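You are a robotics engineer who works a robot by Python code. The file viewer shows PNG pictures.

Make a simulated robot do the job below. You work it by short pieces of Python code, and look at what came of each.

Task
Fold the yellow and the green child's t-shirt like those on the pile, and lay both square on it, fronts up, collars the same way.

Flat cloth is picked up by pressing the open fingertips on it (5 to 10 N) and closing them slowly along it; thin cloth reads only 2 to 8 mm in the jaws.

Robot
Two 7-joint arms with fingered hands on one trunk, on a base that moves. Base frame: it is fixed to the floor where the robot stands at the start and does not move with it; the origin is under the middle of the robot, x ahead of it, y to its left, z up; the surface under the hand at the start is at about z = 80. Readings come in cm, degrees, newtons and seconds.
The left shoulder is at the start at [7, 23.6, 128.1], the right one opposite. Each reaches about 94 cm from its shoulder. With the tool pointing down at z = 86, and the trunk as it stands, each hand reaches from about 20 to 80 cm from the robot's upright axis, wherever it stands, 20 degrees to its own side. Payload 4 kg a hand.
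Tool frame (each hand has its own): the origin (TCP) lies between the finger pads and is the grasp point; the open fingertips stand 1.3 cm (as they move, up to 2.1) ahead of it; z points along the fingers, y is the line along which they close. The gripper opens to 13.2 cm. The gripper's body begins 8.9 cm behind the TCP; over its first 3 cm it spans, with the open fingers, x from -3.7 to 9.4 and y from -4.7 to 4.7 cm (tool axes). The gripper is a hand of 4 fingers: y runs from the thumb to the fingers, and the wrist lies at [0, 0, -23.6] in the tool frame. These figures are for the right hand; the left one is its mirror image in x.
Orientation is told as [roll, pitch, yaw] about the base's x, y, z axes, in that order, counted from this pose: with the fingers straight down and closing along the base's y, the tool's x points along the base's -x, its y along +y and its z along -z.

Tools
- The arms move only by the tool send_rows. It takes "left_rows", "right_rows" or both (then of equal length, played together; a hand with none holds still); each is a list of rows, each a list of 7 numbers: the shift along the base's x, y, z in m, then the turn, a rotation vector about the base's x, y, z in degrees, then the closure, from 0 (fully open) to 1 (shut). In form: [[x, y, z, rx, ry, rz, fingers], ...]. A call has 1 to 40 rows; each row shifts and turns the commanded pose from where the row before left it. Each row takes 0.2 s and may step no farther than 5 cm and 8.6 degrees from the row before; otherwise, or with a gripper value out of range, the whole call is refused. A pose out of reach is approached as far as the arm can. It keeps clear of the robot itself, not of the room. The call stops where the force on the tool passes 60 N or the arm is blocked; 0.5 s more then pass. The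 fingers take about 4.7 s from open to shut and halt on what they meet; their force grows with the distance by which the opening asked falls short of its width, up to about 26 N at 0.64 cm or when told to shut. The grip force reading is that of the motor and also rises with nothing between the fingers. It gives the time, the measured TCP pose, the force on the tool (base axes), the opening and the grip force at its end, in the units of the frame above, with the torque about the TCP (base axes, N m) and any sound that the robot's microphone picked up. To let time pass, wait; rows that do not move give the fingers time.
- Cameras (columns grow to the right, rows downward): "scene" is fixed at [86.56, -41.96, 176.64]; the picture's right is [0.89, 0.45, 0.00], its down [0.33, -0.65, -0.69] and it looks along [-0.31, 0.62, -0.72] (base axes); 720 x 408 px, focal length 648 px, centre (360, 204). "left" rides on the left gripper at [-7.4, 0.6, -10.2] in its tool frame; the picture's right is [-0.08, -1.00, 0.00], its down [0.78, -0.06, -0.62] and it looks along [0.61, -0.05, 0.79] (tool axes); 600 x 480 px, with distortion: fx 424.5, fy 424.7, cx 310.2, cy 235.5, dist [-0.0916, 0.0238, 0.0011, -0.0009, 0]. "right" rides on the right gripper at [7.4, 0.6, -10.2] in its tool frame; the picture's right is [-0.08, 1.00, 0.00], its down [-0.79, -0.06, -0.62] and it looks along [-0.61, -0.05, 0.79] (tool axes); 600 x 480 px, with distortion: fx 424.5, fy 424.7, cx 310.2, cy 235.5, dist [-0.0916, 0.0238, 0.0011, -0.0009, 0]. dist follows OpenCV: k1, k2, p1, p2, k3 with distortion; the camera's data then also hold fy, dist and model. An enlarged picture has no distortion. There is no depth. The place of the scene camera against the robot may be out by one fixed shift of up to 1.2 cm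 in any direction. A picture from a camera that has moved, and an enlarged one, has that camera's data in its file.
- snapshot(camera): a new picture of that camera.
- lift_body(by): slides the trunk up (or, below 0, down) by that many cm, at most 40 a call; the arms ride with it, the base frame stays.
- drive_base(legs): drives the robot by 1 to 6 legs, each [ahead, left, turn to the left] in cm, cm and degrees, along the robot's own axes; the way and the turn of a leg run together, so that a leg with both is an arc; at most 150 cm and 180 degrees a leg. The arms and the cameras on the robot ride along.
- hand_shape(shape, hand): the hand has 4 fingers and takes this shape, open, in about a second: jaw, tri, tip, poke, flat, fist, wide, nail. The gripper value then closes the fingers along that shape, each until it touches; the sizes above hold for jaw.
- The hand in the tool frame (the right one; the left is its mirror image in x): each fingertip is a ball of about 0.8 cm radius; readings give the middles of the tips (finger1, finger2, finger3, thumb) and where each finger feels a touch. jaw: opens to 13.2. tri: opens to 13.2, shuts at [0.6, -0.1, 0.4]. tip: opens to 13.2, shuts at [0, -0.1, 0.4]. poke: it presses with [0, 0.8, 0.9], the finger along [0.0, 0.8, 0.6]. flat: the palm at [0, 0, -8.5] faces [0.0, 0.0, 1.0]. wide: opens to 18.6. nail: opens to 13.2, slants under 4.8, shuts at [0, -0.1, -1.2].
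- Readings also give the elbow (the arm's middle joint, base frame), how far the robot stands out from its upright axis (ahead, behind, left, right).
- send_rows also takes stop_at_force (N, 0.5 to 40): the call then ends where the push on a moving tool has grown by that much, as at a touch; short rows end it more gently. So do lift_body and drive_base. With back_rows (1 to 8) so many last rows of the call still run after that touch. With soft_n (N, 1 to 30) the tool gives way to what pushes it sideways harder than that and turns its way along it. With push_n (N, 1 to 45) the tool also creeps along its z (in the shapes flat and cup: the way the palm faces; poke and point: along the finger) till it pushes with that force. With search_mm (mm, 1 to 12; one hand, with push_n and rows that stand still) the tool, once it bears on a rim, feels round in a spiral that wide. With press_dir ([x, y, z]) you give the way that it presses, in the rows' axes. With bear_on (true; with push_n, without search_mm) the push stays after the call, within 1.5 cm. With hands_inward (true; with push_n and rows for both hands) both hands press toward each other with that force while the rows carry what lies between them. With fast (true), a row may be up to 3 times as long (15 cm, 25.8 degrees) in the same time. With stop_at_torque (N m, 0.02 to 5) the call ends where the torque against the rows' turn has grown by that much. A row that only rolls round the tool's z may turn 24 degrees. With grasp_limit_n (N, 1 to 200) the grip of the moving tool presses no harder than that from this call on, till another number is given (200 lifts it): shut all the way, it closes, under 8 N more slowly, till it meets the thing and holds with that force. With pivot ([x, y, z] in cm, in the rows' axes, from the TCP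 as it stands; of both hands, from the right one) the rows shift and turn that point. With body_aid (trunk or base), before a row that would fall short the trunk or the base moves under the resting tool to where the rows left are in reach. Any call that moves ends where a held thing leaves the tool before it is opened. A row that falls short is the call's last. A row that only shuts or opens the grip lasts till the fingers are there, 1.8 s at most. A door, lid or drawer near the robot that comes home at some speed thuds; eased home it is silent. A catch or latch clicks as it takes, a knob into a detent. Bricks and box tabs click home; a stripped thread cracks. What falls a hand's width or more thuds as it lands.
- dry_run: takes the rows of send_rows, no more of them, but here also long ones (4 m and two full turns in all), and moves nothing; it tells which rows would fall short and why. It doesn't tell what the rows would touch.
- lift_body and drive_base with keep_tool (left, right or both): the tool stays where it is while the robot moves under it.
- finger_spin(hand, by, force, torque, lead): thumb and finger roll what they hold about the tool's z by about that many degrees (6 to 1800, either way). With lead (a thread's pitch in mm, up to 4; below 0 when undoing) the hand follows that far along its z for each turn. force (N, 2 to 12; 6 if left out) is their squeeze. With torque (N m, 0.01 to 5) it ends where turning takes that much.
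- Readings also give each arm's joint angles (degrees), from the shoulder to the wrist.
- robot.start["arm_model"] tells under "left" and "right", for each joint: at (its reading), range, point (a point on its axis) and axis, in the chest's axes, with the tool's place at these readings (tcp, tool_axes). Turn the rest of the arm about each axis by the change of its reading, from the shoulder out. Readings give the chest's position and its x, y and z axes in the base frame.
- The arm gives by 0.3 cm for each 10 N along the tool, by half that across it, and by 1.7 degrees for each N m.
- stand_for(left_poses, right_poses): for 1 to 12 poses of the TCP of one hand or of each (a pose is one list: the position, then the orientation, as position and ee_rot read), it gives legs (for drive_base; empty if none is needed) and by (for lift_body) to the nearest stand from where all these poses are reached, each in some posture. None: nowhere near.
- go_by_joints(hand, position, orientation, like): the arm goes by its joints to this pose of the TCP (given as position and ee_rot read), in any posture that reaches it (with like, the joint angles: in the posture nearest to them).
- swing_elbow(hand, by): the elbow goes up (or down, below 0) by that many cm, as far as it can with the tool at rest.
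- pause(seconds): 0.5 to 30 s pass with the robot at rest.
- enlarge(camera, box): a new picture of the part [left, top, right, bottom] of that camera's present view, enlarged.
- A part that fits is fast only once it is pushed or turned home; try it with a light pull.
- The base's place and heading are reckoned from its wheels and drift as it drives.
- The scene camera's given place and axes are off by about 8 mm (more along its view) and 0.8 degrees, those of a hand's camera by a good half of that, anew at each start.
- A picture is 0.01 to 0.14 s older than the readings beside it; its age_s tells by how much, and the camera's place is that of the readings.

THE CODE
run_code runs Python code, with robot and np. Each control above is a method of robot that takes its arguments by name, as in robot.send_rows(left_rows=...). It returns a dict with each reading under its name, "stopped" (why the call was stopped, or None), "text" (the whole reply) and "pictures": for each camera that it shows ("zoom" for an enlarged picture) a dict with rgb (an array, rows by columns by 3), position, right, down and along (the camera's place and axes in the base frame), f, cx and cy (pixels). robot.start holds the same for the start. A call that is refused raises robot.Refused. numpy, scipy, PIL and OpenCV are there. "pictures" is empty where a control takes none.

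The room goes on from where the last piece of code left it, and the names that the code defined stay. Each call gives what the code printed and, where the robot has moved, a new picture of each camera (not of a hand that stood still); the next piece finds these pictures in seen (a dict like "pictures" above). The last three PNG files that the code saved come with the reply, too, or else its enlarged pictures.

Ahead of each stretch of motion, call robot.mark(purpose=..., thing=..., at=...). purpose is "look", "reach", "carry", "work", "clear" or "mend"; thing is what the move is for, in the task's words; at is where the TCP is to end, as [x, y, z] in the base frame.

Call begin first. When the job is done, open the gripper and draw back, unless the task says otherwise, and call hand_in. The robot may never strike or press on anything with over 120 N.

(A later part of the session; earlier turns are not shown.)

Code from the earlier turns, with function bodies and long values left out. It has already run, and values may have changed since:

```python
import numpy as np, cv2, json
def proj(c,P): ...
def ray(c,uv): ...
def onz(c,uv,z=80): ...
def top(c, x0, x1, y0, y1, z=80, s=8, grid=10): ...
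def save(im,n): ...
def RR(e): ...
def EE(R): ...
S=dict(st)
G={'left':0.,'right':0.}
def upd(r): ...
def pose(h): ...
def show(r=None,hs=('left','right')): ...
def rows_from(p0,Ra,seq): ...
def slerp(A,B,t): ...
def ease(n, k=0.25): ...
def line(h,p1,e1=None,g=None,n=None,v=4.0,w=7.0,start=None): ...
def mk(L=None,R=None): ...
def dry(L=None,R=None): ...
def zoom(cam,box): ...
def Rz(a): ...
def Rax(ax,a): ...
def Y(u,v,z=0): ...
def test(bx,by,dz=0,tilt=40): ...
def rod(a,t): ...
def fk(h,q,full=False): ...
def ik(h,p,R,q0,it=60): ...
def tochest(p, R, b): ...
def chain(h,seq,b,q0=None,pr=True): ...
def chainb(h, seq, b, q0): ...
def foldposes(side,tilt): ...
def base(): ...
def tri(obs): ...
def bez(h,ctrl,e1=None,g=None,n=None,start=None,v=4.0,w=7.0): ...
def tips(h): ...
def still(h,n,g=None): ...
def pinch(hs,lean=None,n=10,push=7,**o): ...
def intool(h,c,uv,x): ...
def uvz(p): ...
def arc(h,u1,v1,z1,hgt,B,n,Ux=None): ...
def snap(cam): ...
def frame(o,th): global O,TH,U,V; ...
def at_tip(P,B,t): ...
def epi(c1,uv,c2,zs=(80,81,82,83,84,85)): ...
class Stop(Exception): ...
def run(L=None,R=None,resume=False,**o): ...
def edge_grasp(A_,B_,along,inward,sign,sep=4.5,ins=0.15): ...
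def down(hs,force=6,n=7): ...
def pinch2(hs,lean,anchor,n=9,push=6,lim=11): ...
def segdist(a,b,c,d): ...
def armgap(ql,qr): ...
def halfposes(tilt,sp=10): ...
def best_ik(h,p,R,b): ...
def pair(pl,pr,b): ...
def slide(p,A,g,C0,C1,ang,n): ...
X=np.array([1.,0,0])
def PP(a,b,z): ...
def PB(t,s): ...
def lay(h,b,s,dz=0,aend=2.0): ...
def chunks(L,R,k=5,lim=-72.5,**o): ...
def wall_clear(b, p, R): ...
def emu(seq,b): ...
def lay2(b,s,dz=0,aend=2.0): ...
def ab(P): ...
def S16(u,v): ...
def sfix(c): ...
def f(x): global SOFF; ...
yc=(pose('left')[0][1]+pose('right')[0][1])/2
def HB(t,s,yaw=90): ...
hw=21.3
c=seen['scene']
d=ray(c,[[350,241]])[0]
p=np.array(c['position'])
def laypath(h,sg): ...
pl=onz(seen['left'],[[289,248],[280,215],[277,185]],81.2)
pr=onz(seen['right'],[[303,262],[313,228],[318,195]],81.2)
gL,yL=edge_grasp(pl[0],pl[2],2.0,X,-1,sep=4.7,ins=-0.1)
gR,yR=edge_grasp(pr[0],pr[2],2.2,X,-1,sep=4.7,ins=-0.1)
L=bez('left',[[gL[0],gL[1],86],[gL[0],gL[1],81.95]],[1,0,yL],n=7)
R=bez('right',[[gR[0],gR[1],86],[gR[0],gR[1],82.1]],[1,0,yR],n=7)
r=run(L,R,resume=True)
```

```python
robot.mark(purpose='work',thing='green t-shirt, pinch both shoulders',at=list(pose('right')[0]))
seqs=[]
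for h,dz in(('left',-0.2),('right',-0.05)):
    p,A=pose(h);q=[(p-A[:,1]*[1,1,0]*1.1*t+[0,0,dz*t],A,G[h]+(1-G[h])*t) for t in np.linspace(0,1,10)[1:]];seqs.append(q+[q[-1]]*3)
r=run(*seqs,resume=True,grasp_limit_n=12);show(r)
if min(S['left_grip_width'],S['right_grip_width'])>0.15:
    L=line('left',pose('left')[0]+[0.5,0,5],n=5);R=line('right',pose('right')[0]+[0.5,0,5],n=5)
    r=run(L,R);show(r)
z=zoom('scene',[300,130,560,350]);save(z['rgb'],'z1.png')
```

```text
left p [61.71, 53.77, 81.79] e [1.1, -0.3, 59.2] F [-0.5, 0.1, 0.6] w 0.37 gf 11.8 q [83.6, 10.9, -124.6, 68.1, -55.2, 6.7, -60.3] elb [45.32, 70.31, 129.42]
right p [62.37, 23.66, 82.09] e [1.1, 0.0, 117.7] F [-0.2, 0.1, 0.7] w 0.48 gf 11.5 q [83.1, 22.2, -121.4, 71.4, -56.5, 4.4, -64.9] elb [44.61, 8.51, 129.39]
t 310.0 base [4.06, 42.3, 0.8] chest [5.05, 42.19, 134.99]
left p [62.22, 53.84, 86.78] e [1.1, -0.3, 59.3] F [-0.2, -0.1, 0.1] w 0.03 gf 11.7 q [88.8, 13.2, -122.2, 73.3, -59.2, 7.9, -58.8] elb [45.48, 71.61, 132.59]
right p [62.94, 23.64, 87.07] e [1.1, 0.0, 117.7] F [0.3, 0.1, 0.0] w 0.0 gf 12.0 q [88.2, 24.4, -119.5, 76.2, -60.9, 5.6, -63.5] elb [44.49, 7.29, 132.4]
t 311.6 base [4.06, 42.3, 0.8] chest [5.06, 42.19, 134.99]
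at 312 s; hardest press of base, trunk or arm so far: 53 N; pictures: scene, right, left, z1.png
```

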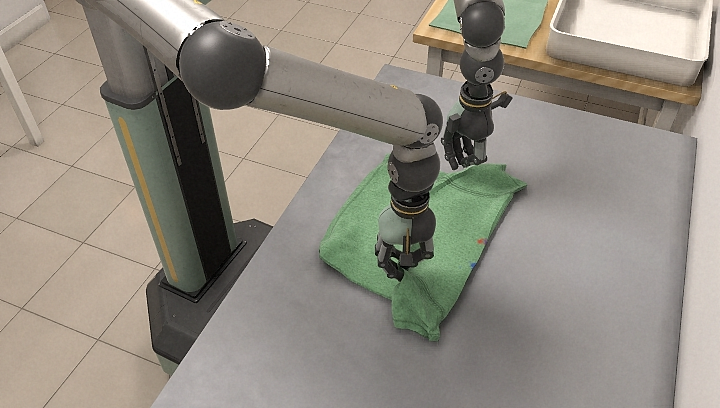

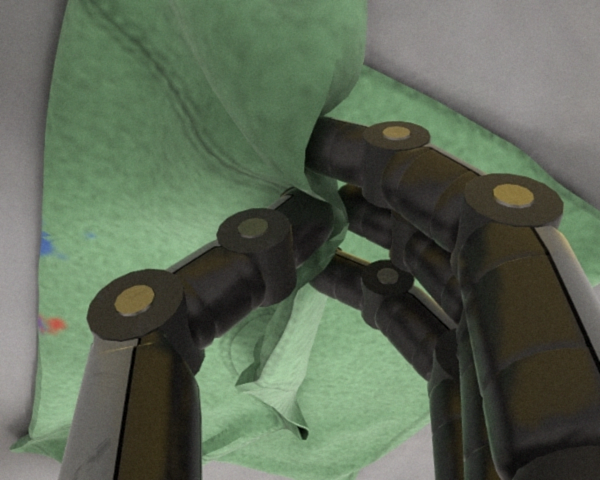

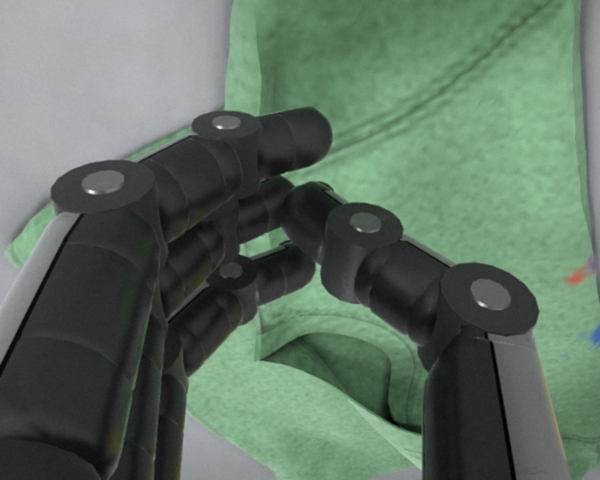

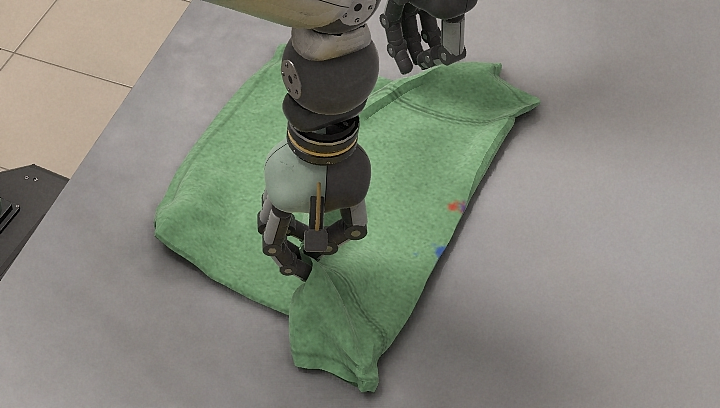

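```python
robot.mark(purpose='mend',thing='green t-shirt, pinch the left shoulder again',at=[60.5,55,81.8])
L=line('left',[60.8,55.2,86.3],g=0.68,n=8)
r=run(L,resume=True)
zS=zoom('scene',[420,140,540,208]);save(zS['rgb'],'z1.png')
cl=snap('left');save(top(cl,48,75,42,68,z=81.2,s=22,grid=2),'t1.png')
```

```text
at 314 s; hardest press of base, trunk or arm so far: 53 N; pictures: scene, left, z1.png, t1.png
```

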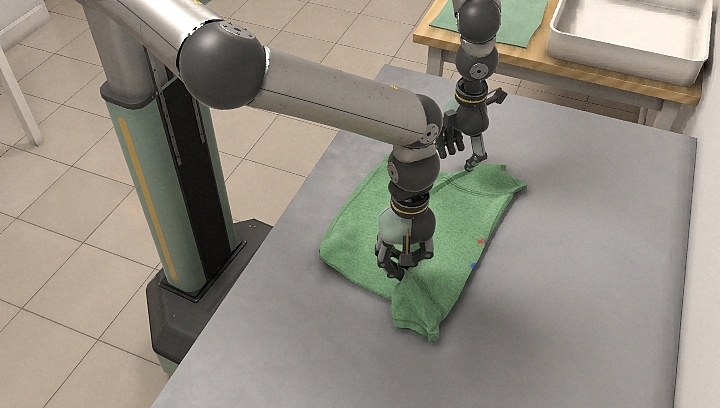

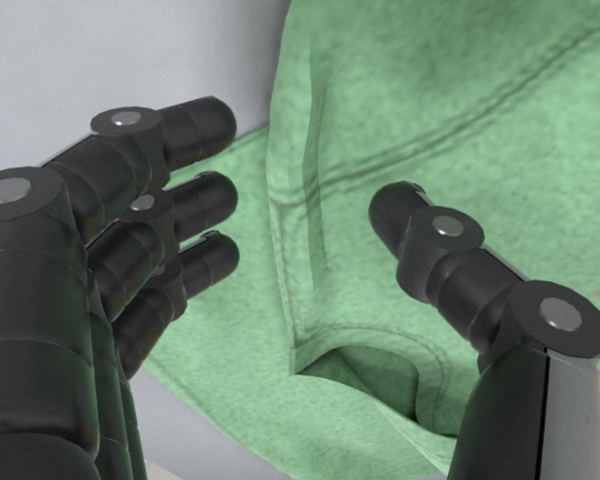

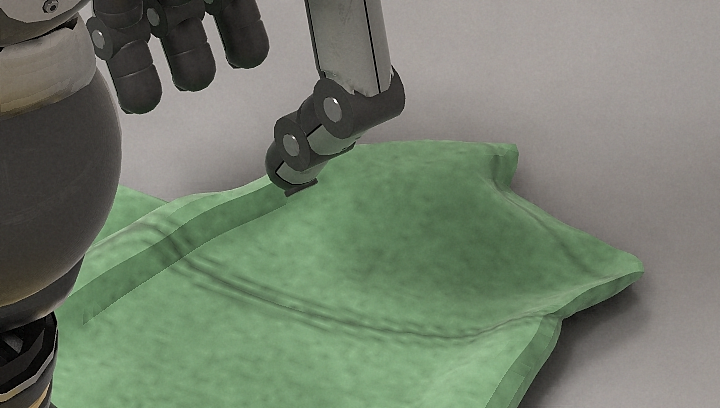

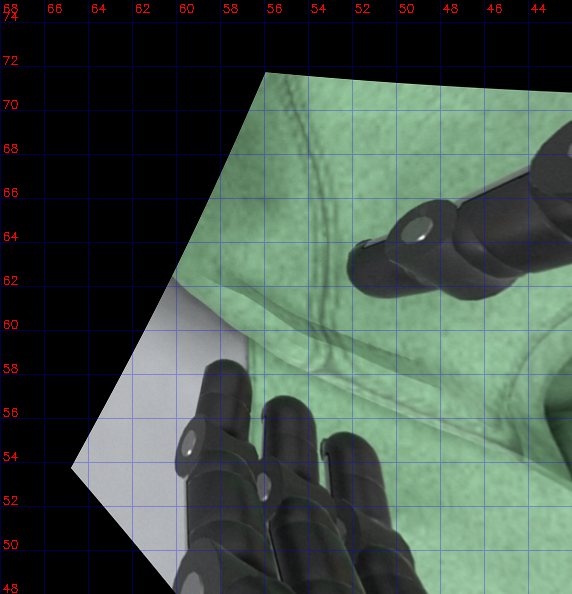

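```python
e0=np.array([59.5,56.4,0]);nn=np.array([0.83,-0.56,0]);yL=56
tp=e0+nn*(2.5-1.5)+[0,0,81.7]
L=line('left',tp,[1,0,yL],g=0.72,n=5)
r=run(L,resume=True);show(r,['left']);c1=snap('left')
p,A=pose('left');q=[(p-A[:,1]*[1,1,0]*1.0*t,A,G['left']+(1-G['left'])*t) for t in np.linspace(0,1,11)[1:]]
r=run(q+[q[-1]]*3,resume=True,grasp_limit_n=12);show(r,['left']);c2=snap('left')
save(np.hstack([c1['rgb'],c2['rgb']]),'z1.png')
```

```text
left p [60.33, 55.76, 81.69] e [1.1, 0.1, 56.0] F [-0.4, -0.2, 0.3] w 3.71 gf 0.1 q [84.6, 14.5, -126.1, 73.3, -53.3, 5.3, -62.6] elb [45.11, 72.51, 130.1]
t 315.3 base [4.06, 42.3, 0.8] chest [5.07, 42.19, 135.19]
left p [61.13, 55.18, 81.7] e [1.1, 0.1, 56.0] F [-0.5, -0.1, 0.5] w 0.34 gf 11.5 q [84.2, 12.9, -126.0, 70.5, -53.6, 6.6, -63.2] elb [45.2, 71.49, 129.87]
t 318.4 base [4.06, 42.3, 0.8] chest [5.06, 42.19, 135.19]
at 318 s; hardest press of base, trunk or arm so far: 53 N; pictures: scene, left, z1.png
```

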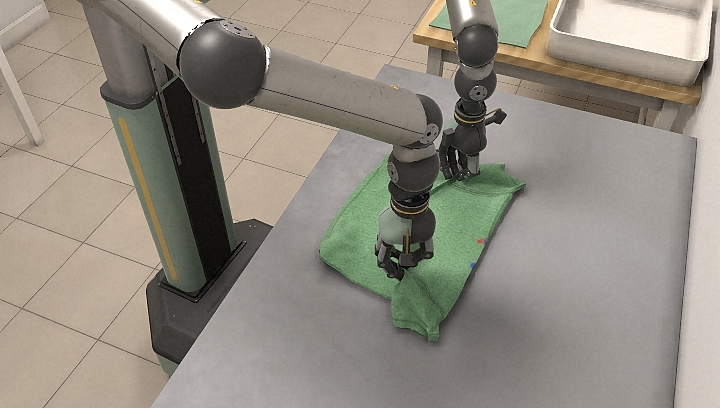

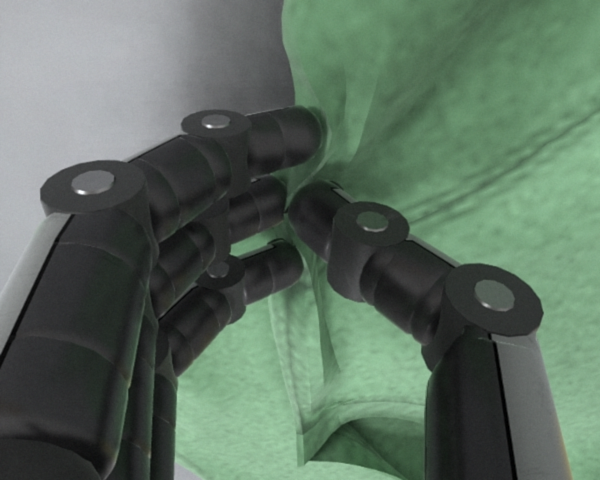

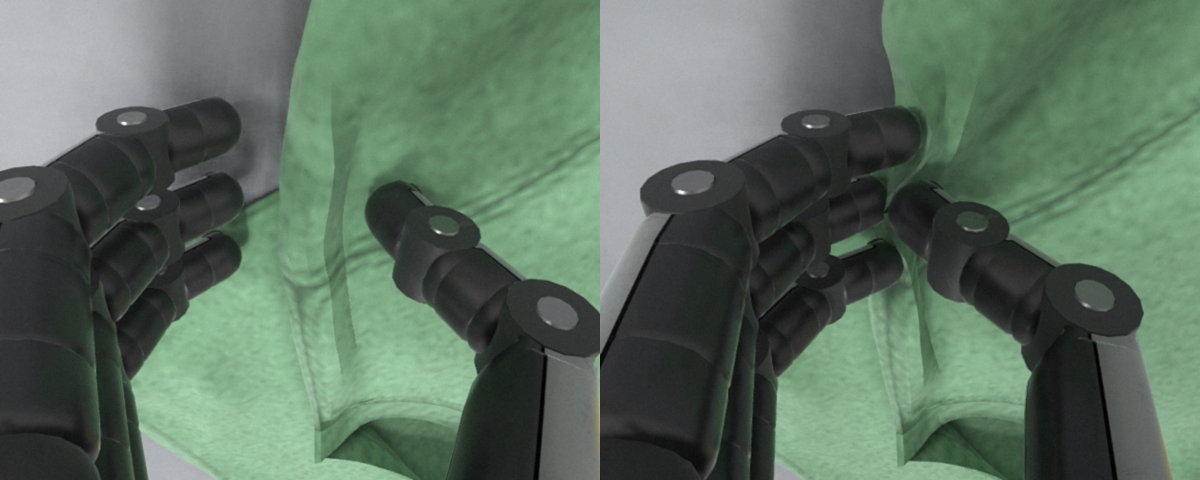

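```python
p,A=pose('left')
L=line('left',p+[0,0,0.8],g=0.85,n=4)
L+=bez('left',[p+[0,0.5,4],[64.8,58.9,85.2]],[1,0,74],g=0.74,n=6,start=L[-1])
r=run(L,resume=True)
cl=snap('left');save(top(cl,52,78,46,70,z=81.0,s=22,grid=2),'t1.png')
```

```text
at 321 s; hardest press of base, trunk or arm so far: 53 N; pictures: scene, left, t1.png
```

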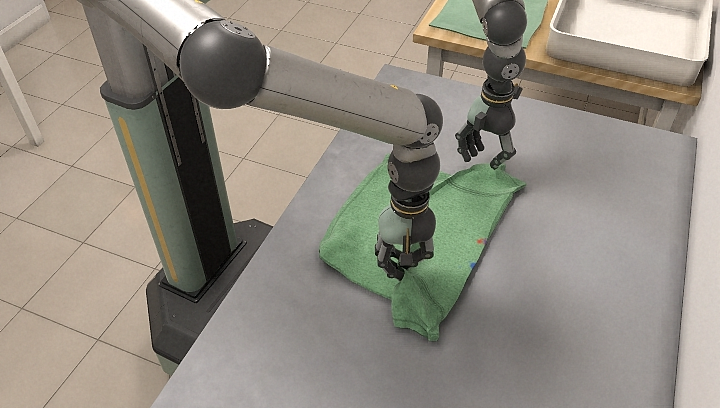

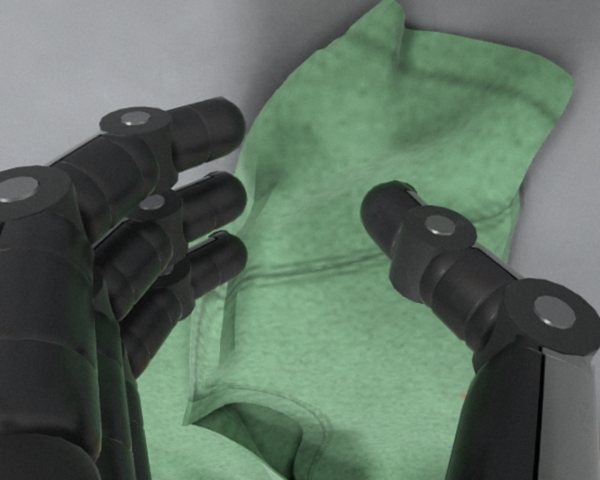

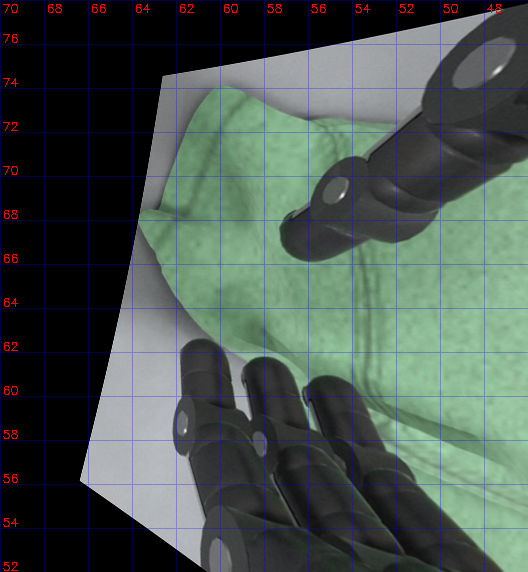

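```python
import inspect
print(pose('left'),pose('right'),base(),G)
cs=snap('scene'); cl=snap('left'); cr=snap('right')
save(cs['rgb'],'s.png'); save(cl['rgb'],'l.png'); save(cr['rgb'],'r.png')
```

```text
(array([64.75, 58.89, 85.17]), array([[-0.28, -0.96, -0.01],
       [-0.96,  0.28,  0.01],
       [-0.  ,  0.02, -1.  ]])) (array([62.9 , 23.68, 87.03]), array([[ 0.46, -0.89, -0.02],
       [-0.89, -0.46, -0.01],
       [ 0.  ,  0.02, -1.  ]])) (4.06, 42.3, 0.8, 135.19) {'left': 0.74, 'right': 1.0}
at 321 s; hardest press of base, trunk or arm so far: 53 N; pictures: s.png, l.png, r.png
```

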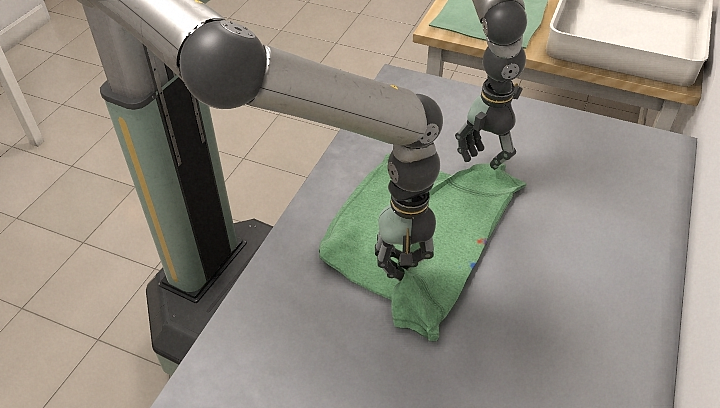

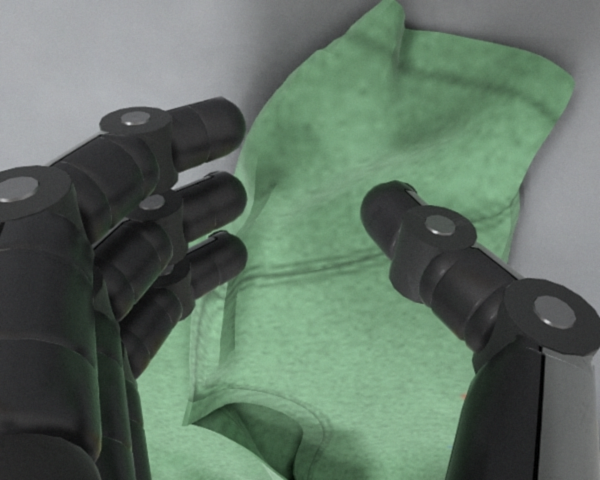

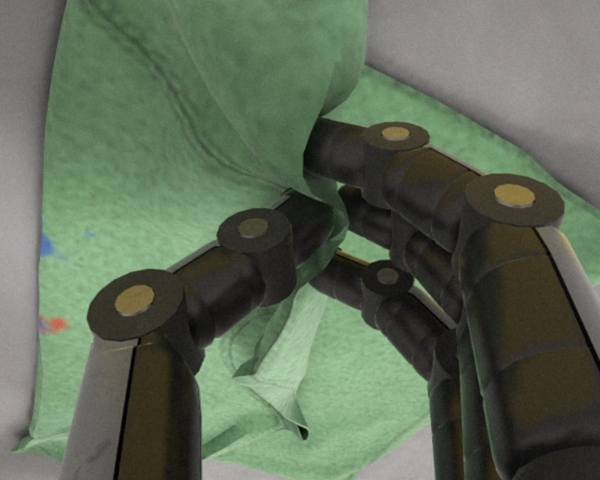

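```python
im=top(cl,50,80,42,72,z=81.0,s=22,grid=5)
T=tips('left');print(T)
for t in T: cv2.circle(im,(int((72-t[1])*22),int((80-t[0])*22)),5,(255,255,0),-1)
save(im,'t.png')
z=robot.enlarge(camera='scene',box=[420,110,560,230])['pictures']['zoom'];save(z['rgb'],'z.png')
```

```text
[[63.   61.77 84.78]
 [62.44 59.58 84.72]
 [61.58 57.4  84.65]
 [67.35 58.15 84.67]]
at 321 s; hardest press of base, trunk or arm so far: 53 N; pictures: t.png, z.png
```

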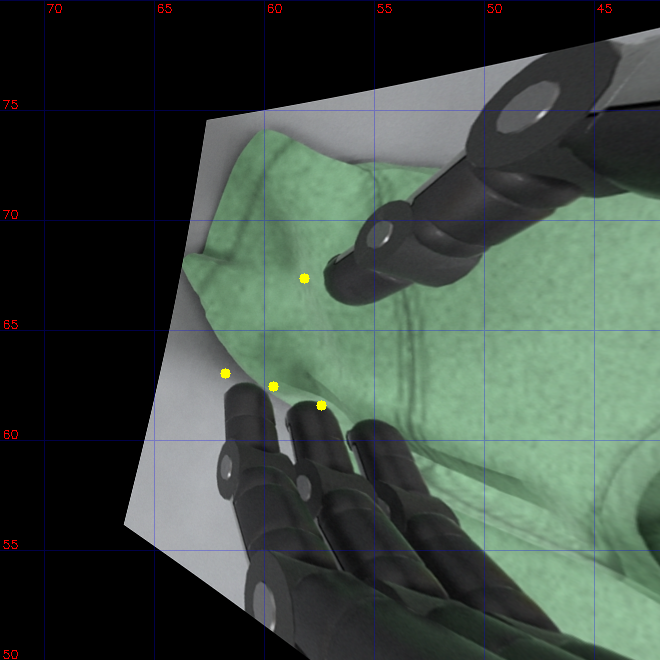

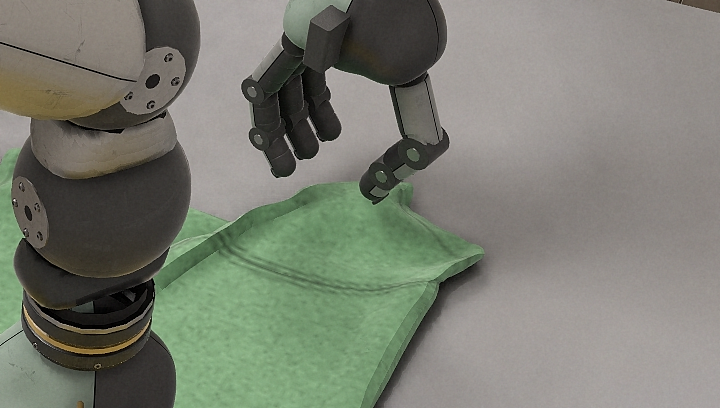

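```python
robot.mark(purpose='reach',thing='green t-shirt, left sleeve at the shoulder',at=[65.2,58.7,81.6])
run(L=line('left',[65.2,58.7,82.1],[1,0,72],n=4))
down(['left'])
print(tips('left'))
cl=snap('left');save(cl['rgb'],'l.png')
z=robot.enlarge(camera='scene',box=[420,110,560,230])['pictures']['zoom'];save(z['rgb'],'z.png')
```

```text
left z 81.37 F [-0.4, 1.4, 6.9] cop y -1.88 cop x 0.62
[[63.66 61.61 80.98]
 [63.04 59.44 80.92]
 [62.11 57.29 80.85]
 [67.82 57.96 81.05]]
at 324 s; hardest press of base, trunk or arm so far: 53 N; pictures: scene, left, l.png, z.png
```

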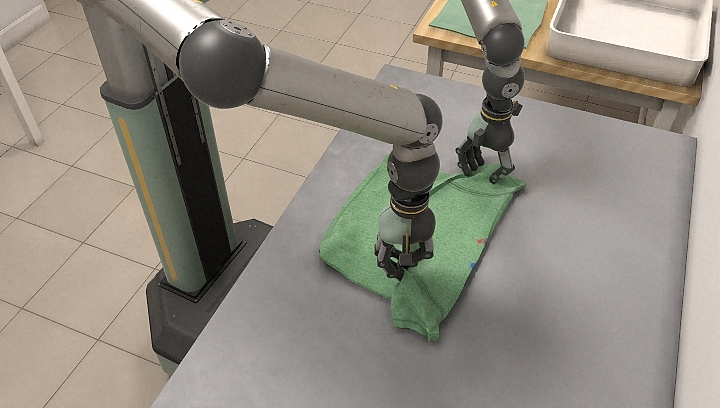

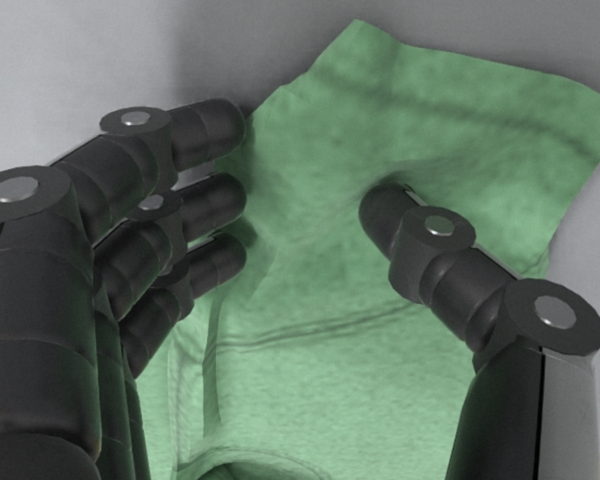

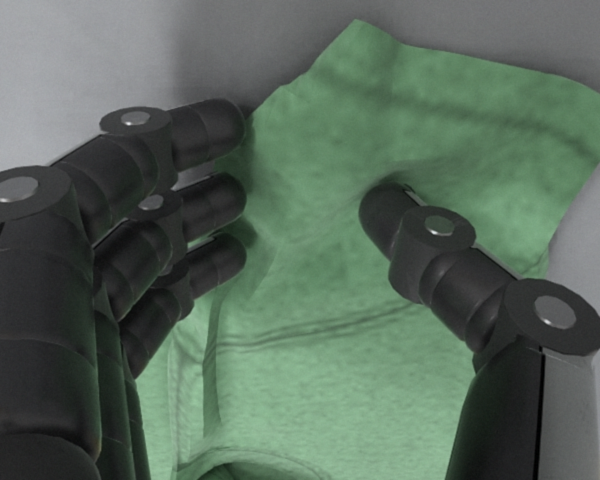

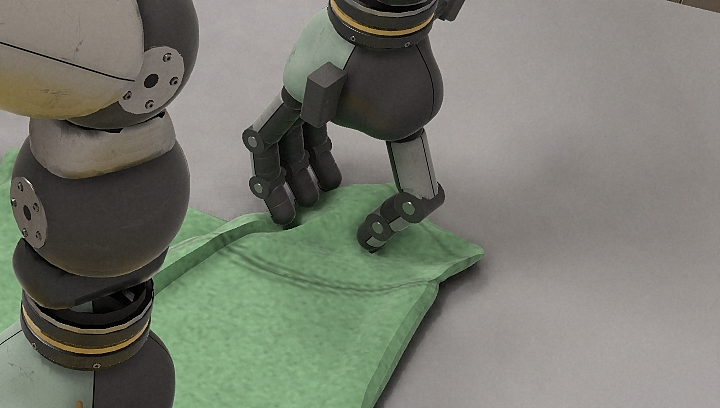

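```python
pinch2(['left'],{'left':1.2},{'left':-1.2},lim=12)
cl=snap('left');save(cl['rgb'],'l.png')
z=robot.enlarge(camera='scene',box=[420,110,560,230])['pictures']['zoom'];save(z['rgb'],'z.png')
```

```text
left [66.42, 58.34, 81.19] w 0.95 gf 12.1 [[-2.28, 0.75, 0.31], [0.04, 1.22, 0.35], [2.2, 0.81, 0.29], [0.06, -0.8, -0.02]] [-1.3, 0.6, 6.1]
at 327 s; hardest press of base, trunk or arm so far: 53 N; pictures: scene, left, l.png, z.png
```

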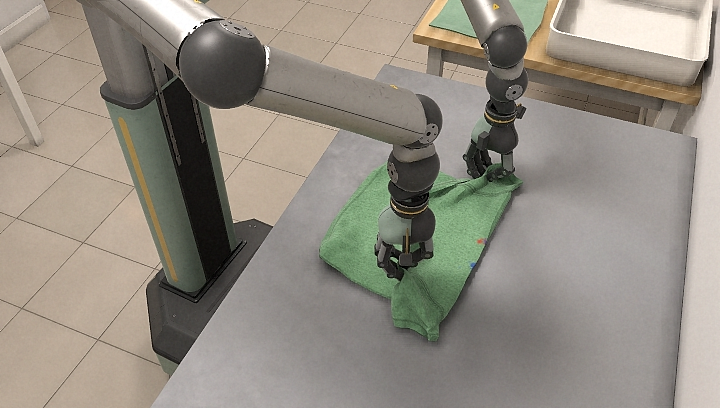

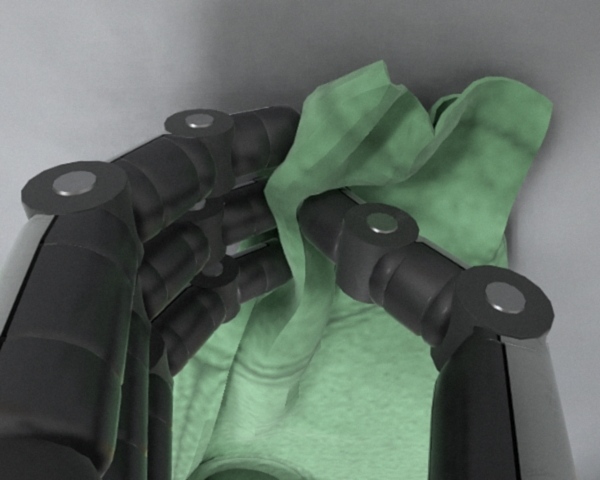

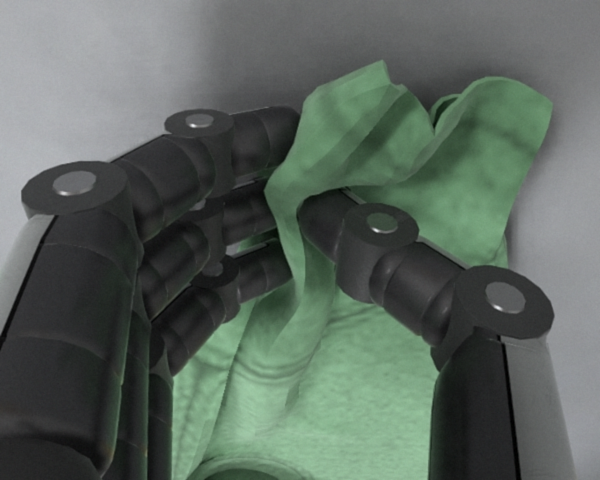

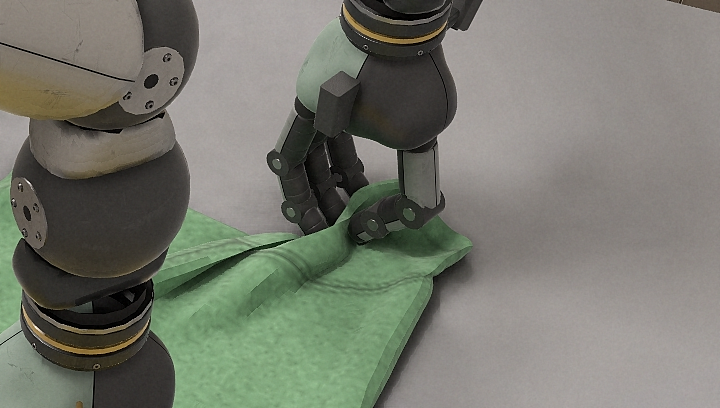

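```python
L1=line('left',[65.0,58.3,91.0],[0,0,88],n=8)
R1=line('right',[66.5,23.2,92.0],[0,0,96],n=8)
dry(L1,R1)
L2=bez('left',[[66.0,58.3,87],[67.5,58.3,82.6]],HB(25,0,106),n=9,start=L1[-1])
R2=bez('right',[[68.0,23.0,88],[70.0,23.0,82.8]],HB(25,0,66),n=9,start=R1[-1])
dry(L1+L2,R1+R2);print(HB(25,0,106)[:,2])
```

```text
every row is in reach
left fingertips at the last pose, as now bent (base frame): [[64.3, 60.6, 90.5], [63.8, 58.3, 90.4], [64.1, 56.0, 90.5], [65.7, 58.3, 90.8]]
right fingertips at the last pose, as now bent (base frame): [[66.6, 20.8, 91.7], [65.3, 23.0, 91.4], [66.1, 25.4, 91.7], [67.0, 23.2, 91.9]]
every row is in reach
left fingertips at the last pose, as now bent (base frame): [[66.4, 60.3, 81.5], [66.6, 58.0, 81.5], [67.5, 55.9, 82.0], [68.1, 58.5, 82.7]]
right fingertips at the last pose, as now bent (base frame): [[69.2, 20.9, 82.1], [69.3, 23.5, 81.8], [70.9, 25.1, 82.9], [70.4, 22.8, 82.9]]
[ 0.42  0.   -0.91]
at 327 s; hardest press of base, trunk or arm so far: 53 N; pictures: scene
```

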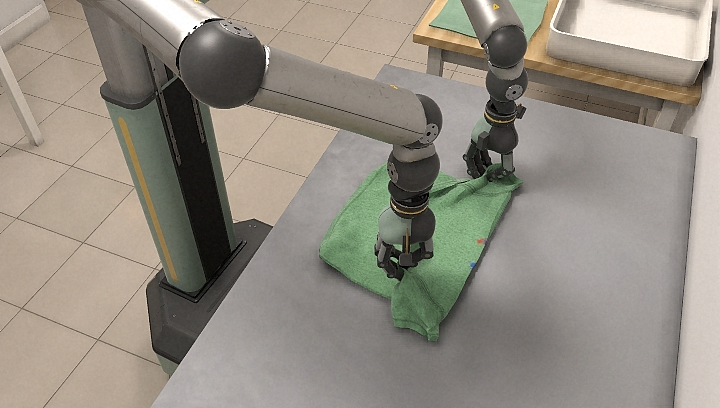

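```python
robot.mark(purpose='work',thing='green t-shirt: spread the yoke flat',at=[86,58.3,82.5])
L1=line('left',[65.5,58.3,92.0],[0,0,92],n=9)
R1=line('right',[66.5,23.2,93.5],[0,0,90],n=9)
r=run(L1,R1,resume=True);show(r)
z=robot.enlarge(camera='scene',box=[300,100,580,350])['pictures']['zoom'];save(z['rgb'],'z.png')
```

```text
left p [65.47, 58.29, 91.75] e [0.1, 0.0, 91.9] F [-0.3, -0.1, -0.1] w 0.31 gf 11.8 q [89.9, 19.8, -114.0, 71.1, -67.0, 7.4, -35.8] elb [44.69, 75.3, 133.92]
right p [66.55, 23.16, 93.41] e [-0.1, 0.3, 89.8] F [0.2, 0.0, 0.1] w 0.0 gf 12.3 q [90.9, 24.9, -112.3, 71.8, -69.3, 7.0, -41.0] elb [44.58, 7.1, 134.59]
t 329.3 base [4.06, 42.3, 0.8] chest [5.11, 42.23, 135.19]
at 329 s; hardest press of base, trunk or arm so far: 53 N; pictures: scene, right, left, z.png
```

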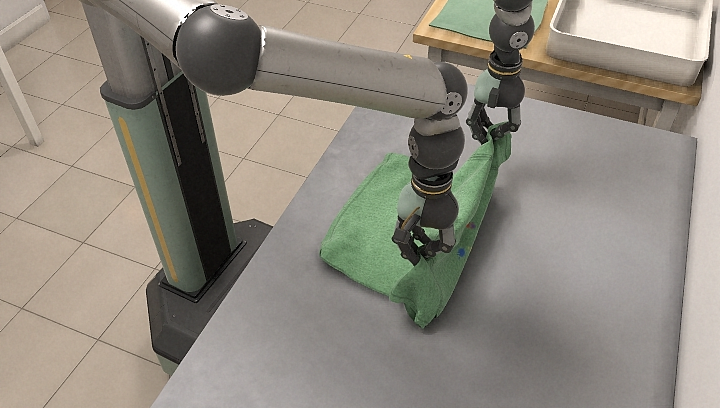

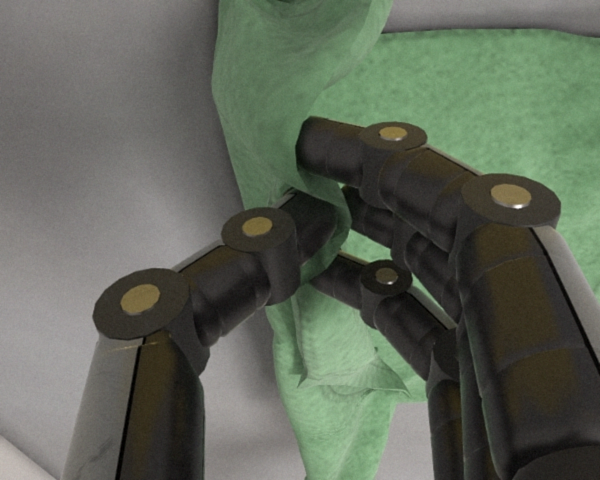

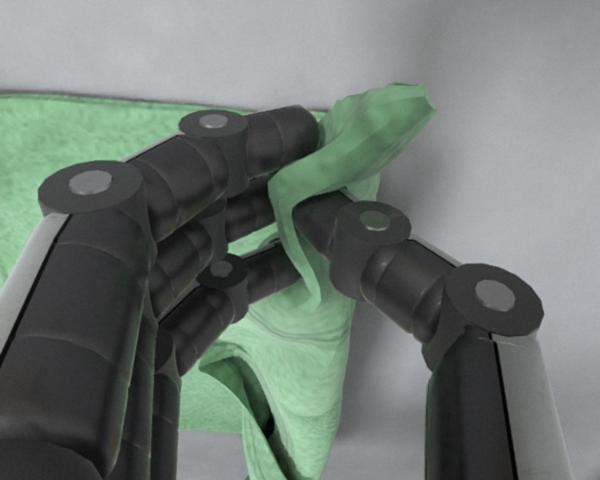

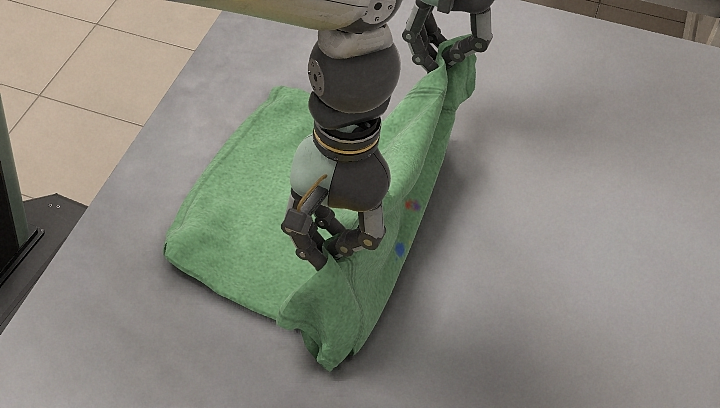

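```python
r=upd(robot.drive_base(legs=[[18.3,-0.3,-0.8]]));show(r)
z=robot.enlarge(camera='scene',box=[300,100,640,380])['pictures']['zoom'];save(z['rgb'],'z.png')
```

```text
left p [84.0, 57.4, 91.95] e [0.0, 0.0, 91.3] F [-0.4, 0.0, 0.5] w 0.17 gf 11.6 q [90.0, 19.9, -114.0, 71.3, -67.1, 7.3, -35.8] elb [63.6, 74.7, 134.01]
right p [84.74, 22.25, 93.67] e [-0.2, 0.2, 89.2] F [0.0, 0.0, 0.4] w 0.0 gf 12.2 q [91.0, 25.0, -112.2, 72.0, -69.4, 7.0, -41.0] elb [62.7, 6.41, 134.59]
t 333.1 base [22.81, 42.2, 0.1] chest [23.42, 41.99, 135.21]
at 333 s; hardest press of base, trunk or arm so far: 53 N; pictures: scene, right, left, z.png
```

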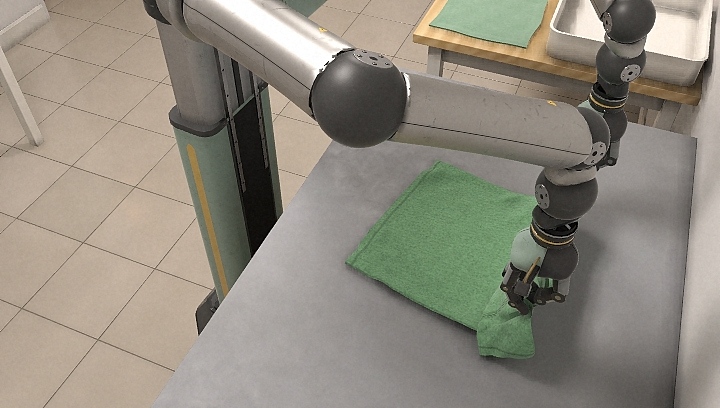

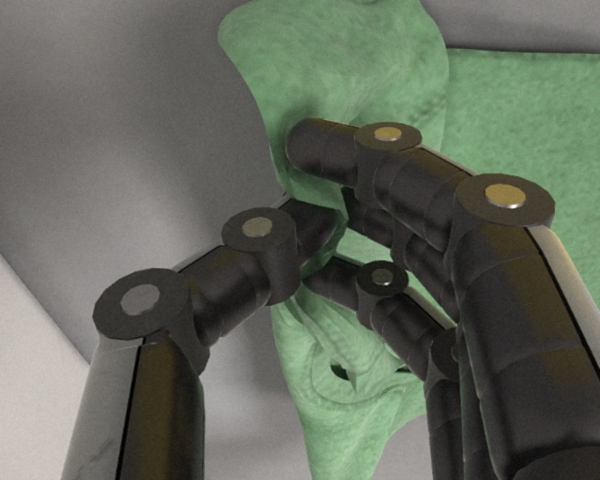

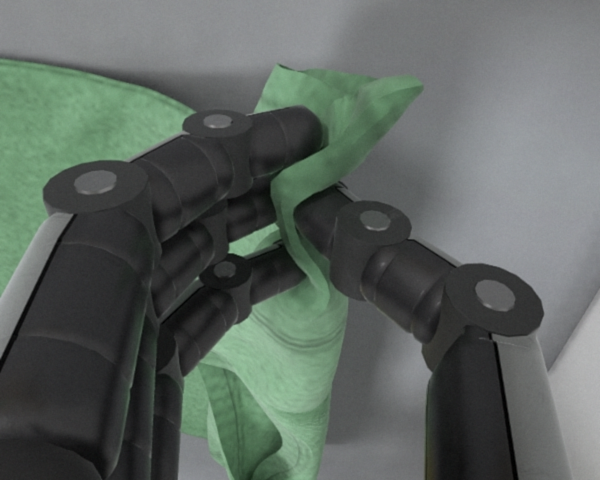

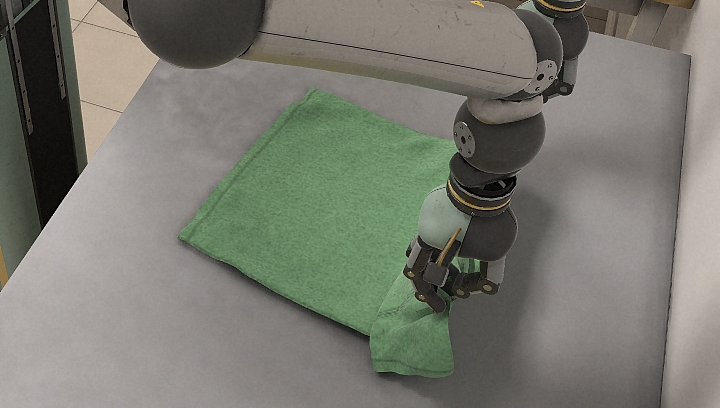

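```python
cs=snap('scene');cr=snap('right');cl=snap('left')
zf=sfix(z)
print(tri([(zf,(454,370)),(cr,(219,33))]))
for uv in[(178,238),(315,88),(372,370),(370,335)]: print(uv,onz(zf,uv,80.5))
save(top(sfix(cs),35,100,0,75,z=80.5,s=10),'t.png')
save(cl['rgb'],'l.png')
z2=robot.enlarge(camera='right',box=[200,250,480,480])['pictures']['zoom'];save(z2['rgb'],'z.png')
```

```text
(array([88.24, 18.41, 85.02]), [array([ 1.7, -0.1]), array([ 3.6, -2.5])])
(178, 238) [[50.78 24.03 80.5 ]]
(315, 88) [[55.77 58.64 80.5 ]]
(372, 370) [[79.68 17.05 80.5 ]]
(370, 335) [[77.88 21.39 80.5 ]]
at 334 s; hardest press of base, trunk or arm so far: 53 N; pictures: t.png, l.png, z.png
```

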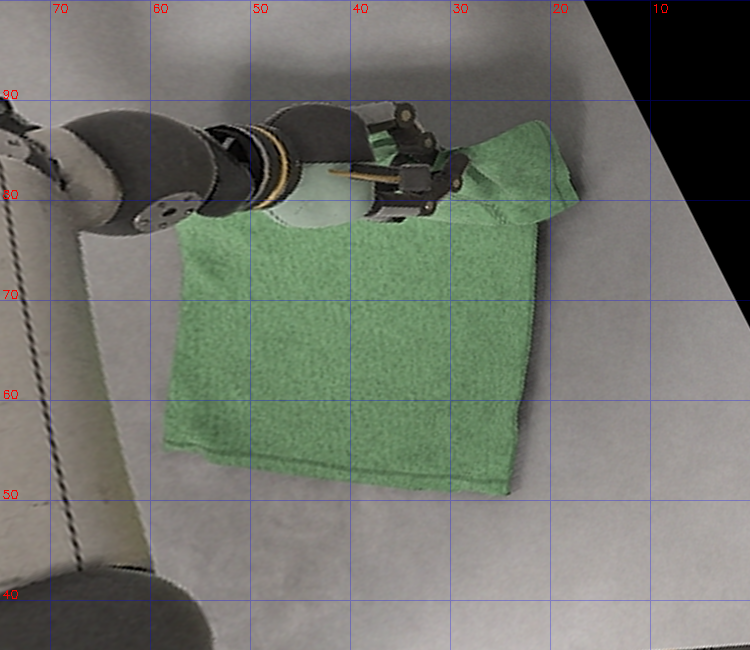

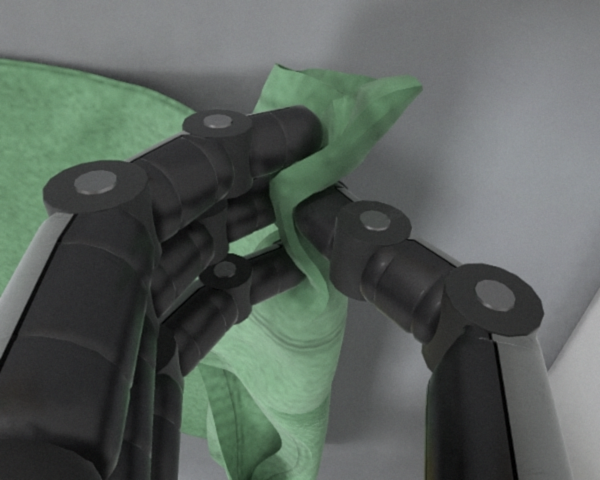

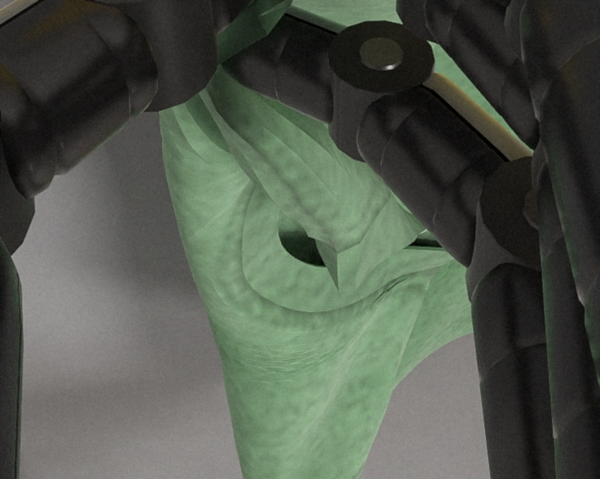

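```python
RRt=Rax(X,-10)@RR([0,0,68]); print(RRt[:,0],RRt[:,2])
L2=bez('left',[[86.0,55.0,89.0],[88.0,56.0,85.0],[89.0,59.0,82.7]],RR([0,0,104]),n=12)
R2=bez('right',[[88.0,19.8,90.0],[90.5,21.0,85.5],[92.0,24.0,82.9]],RRt,n=12)
dry(L2,R2)
for h,s in(('left',L2),('right',R2)): print(best_ik(h,s[-1][0],s[-1][1],base()))
```

```text
[-0.37 -0.91  0.16] [ 0.   -0.17 -0.98]
right hand would fall short: row 10, 11, 12 (row 10: joint 3 at its end (1 is at the shoulder); short by 0.5 cm and 1.0 degrees; another posture of the arm reaches the last pose; with body_aid the robot looks for a place from which the rows are in reach)
left fingertips at the last pose, as now bent (base frame): [[88.3, 61.2, 82.3], [87.9, 58.8, 82.0], [89.4, 56.8, 82.3], [89.8, 59.2, 82.4]]
right fingertips at the last pose, as now bent (base frame): [[91.4, 21.9, 82.8], [91.0, 24.4, 82.0], [93.1, 26.1, 82.2], [92.5, 23.9, 82.6]]
(np.float64(20.182503829841643), array([  74.71,    2.25, -115.97,   26.04,  -63.82,   15.96,  -45.07]))
(-1, None)
at 334 s; hardest press of base, trunk or arm so far: 53 N; pictures: scene
```

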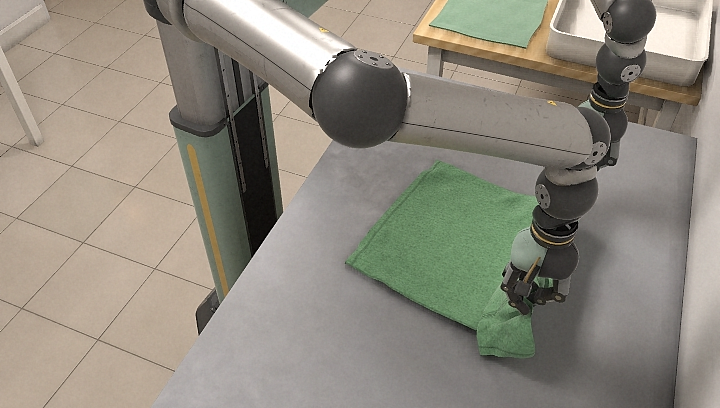

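```python
RRt=HB(9,-7,68); print(RRt[:,0],RRt[:,2])
L2=bez('left',[[86.0,55.0,89.0],[88.0,56.0,85.0],[88.8,59.0,82.7]],HB(3,0,104),n=12)
R2=bez('right',[[88.0,19.8,90.0],[90.3,21.0,85.5],[91.3,24.0,82.9]],RRt,n=12)
dry(L2,R2)
for h,s in(('left',L2),('right',R2)): print(best_ik(h,s[-1][0],s[-1][1],base()))
```

```text
[-0.39 -0.92  0.05] [ 0.16 -0.12 -0.98]
every row is in reach
left fingertips at the last pose, as now bent (base frame): [[88.1, 61.2, 82.2], [87.8, 58.8, 81.9], [89.2, 56.8, 82.3], [89.6, 59.2, 82.4]]
right fingertips at the last pose, as now bent (base frame): [[90.6, 21.9, 82.6], [90.4, 24.4, 81.8], [92.4, 26.1, 82.4], [91.8, 23.9, 82.6]]
(np.float64(21.792499902838372), array([  75.27,    9.27, -109.76,   39.27,  -62.21,    5.62,  -41.67]))
(np.float64(21.865360317141594), array([  74.33,    8.5 , -107.43,   38.03,  -62.13,   -5.45,  -34.3 ]))
at 334 s; hardest press of base, trunk or arm so far: 53 N; pictures: scene
```

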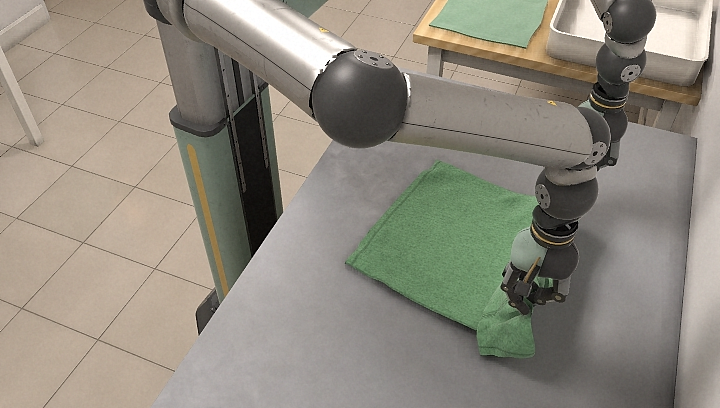

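```python
r=run(L2,R2,resume=True);show(r)
z=robot.enlarge(camera='scene',box=[340,100,680,400])['pictures']['zoom'];save(z['rgb'],'z.png')
```

```text
left p [89.04, 59.1, 82.58] e [-2.8, 0.7, 104.1] F [-0.5, -0.2, 0.4] w 0.17 gf 11.5 q [78.4, 11.2, -116.5, 45.6, -58.7, 8.9, -35.5] elb [63.71, 69.5, 126.9]
right p [91.52, 24.0, 82.74] e [-11.1, 3.1, 67.1] F [0.4, -0.1, 0.8] w 0.0 gf 12.8 q [77.0, 8.8, -114.0, 42.9, -59.9, -2.1, -28.1] elb [63.6, 16.01, 126.2]
t 337.2 base [22.84, 42.2, 0.1] chest [23.67, 42.03, 135.18]
at 337 s; hardest press of base, trunk or arm so far: 53 N; pictures: scene, right, left, z.png
```

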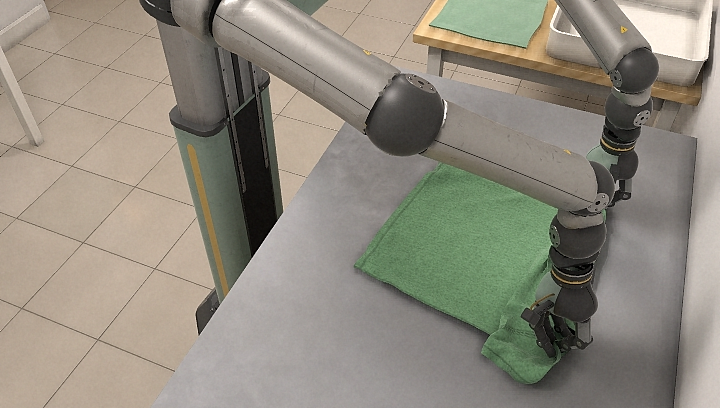

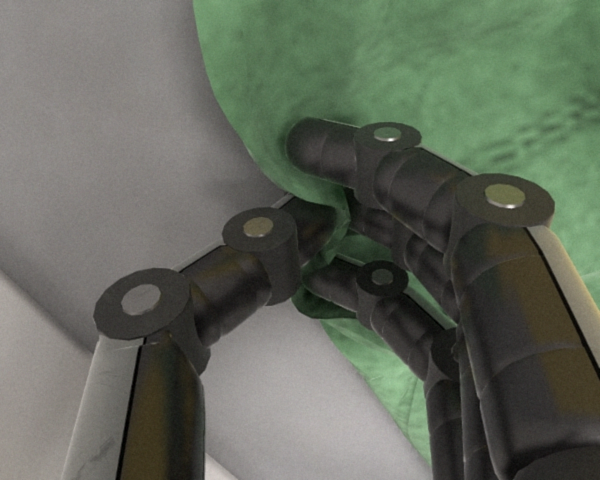

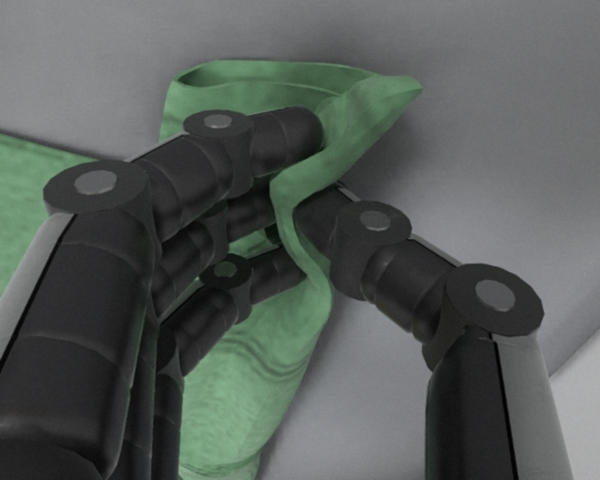

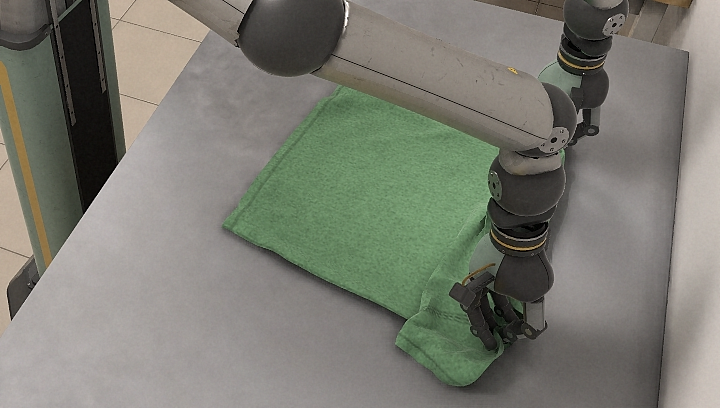

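```python
robot.mark(purpose='clear',thing='green t-shirt',at=[78,58,101])
pl,Al=pose('left');pr,Ar=pose('right')
L=line('left',pl+[0.3,0,1.0],None,g=0.76,n=6); R=line('right',pr+[0,0,1.0],None,g=0.76,n=6)
L+=bez('left',[pl+[0.3,0,9],[78,57,101]],[0,0,90],g=0.45,n=10,start=L[-1])
R+=bez('right',[pr+[-0.8,0,9],[78,22,101]],[0,0,90],g=0.45,n=10,start=R[-1])
r=run(L,R,resume=True);show(r)
cs=snap('scene');cr=snap('right');cl=snap('left')
save(np.hstack([top(cl,45,105,5,75,z=80.7,s=8),top(cr,45,105,5,75,z=80.7,s=8)]),'t.png')
z=robot.enlarge(camera='scene',box=[340,100,680,400])['pictures']['zoom'];save(z['rgb'],'z.png')
```

```text
left p [77.88, 56.93, 100.99] e [-0.1, 0.0, 90.0] F [-0.3, 0.2, 0.2] w 6.8 gf 0.1 q [102.5, 27.7, -113.4, 95.6, -71.4, 9.0, -22.9] elb [61.61, 79.22, 140.91]
right p [78.03, 22.01, 101.01] e [-0.1, -0.1, 89.9] F [0.3, 0.1, 0.5] w 6.19 gf 0.0 q [103.1, 34.3, -114.4, 96.8, -71.8, 8.5, -28.4] elb [59.8, 1.21, 140.79]
t 340.9 base [22.84, 42.2, 0.1] chest [23.6, 41.95, 135.15]
at 341 s; hardest press of base, trunk or arm so far: 53 N; pictures: scene, right, left, t.png, z.png
```

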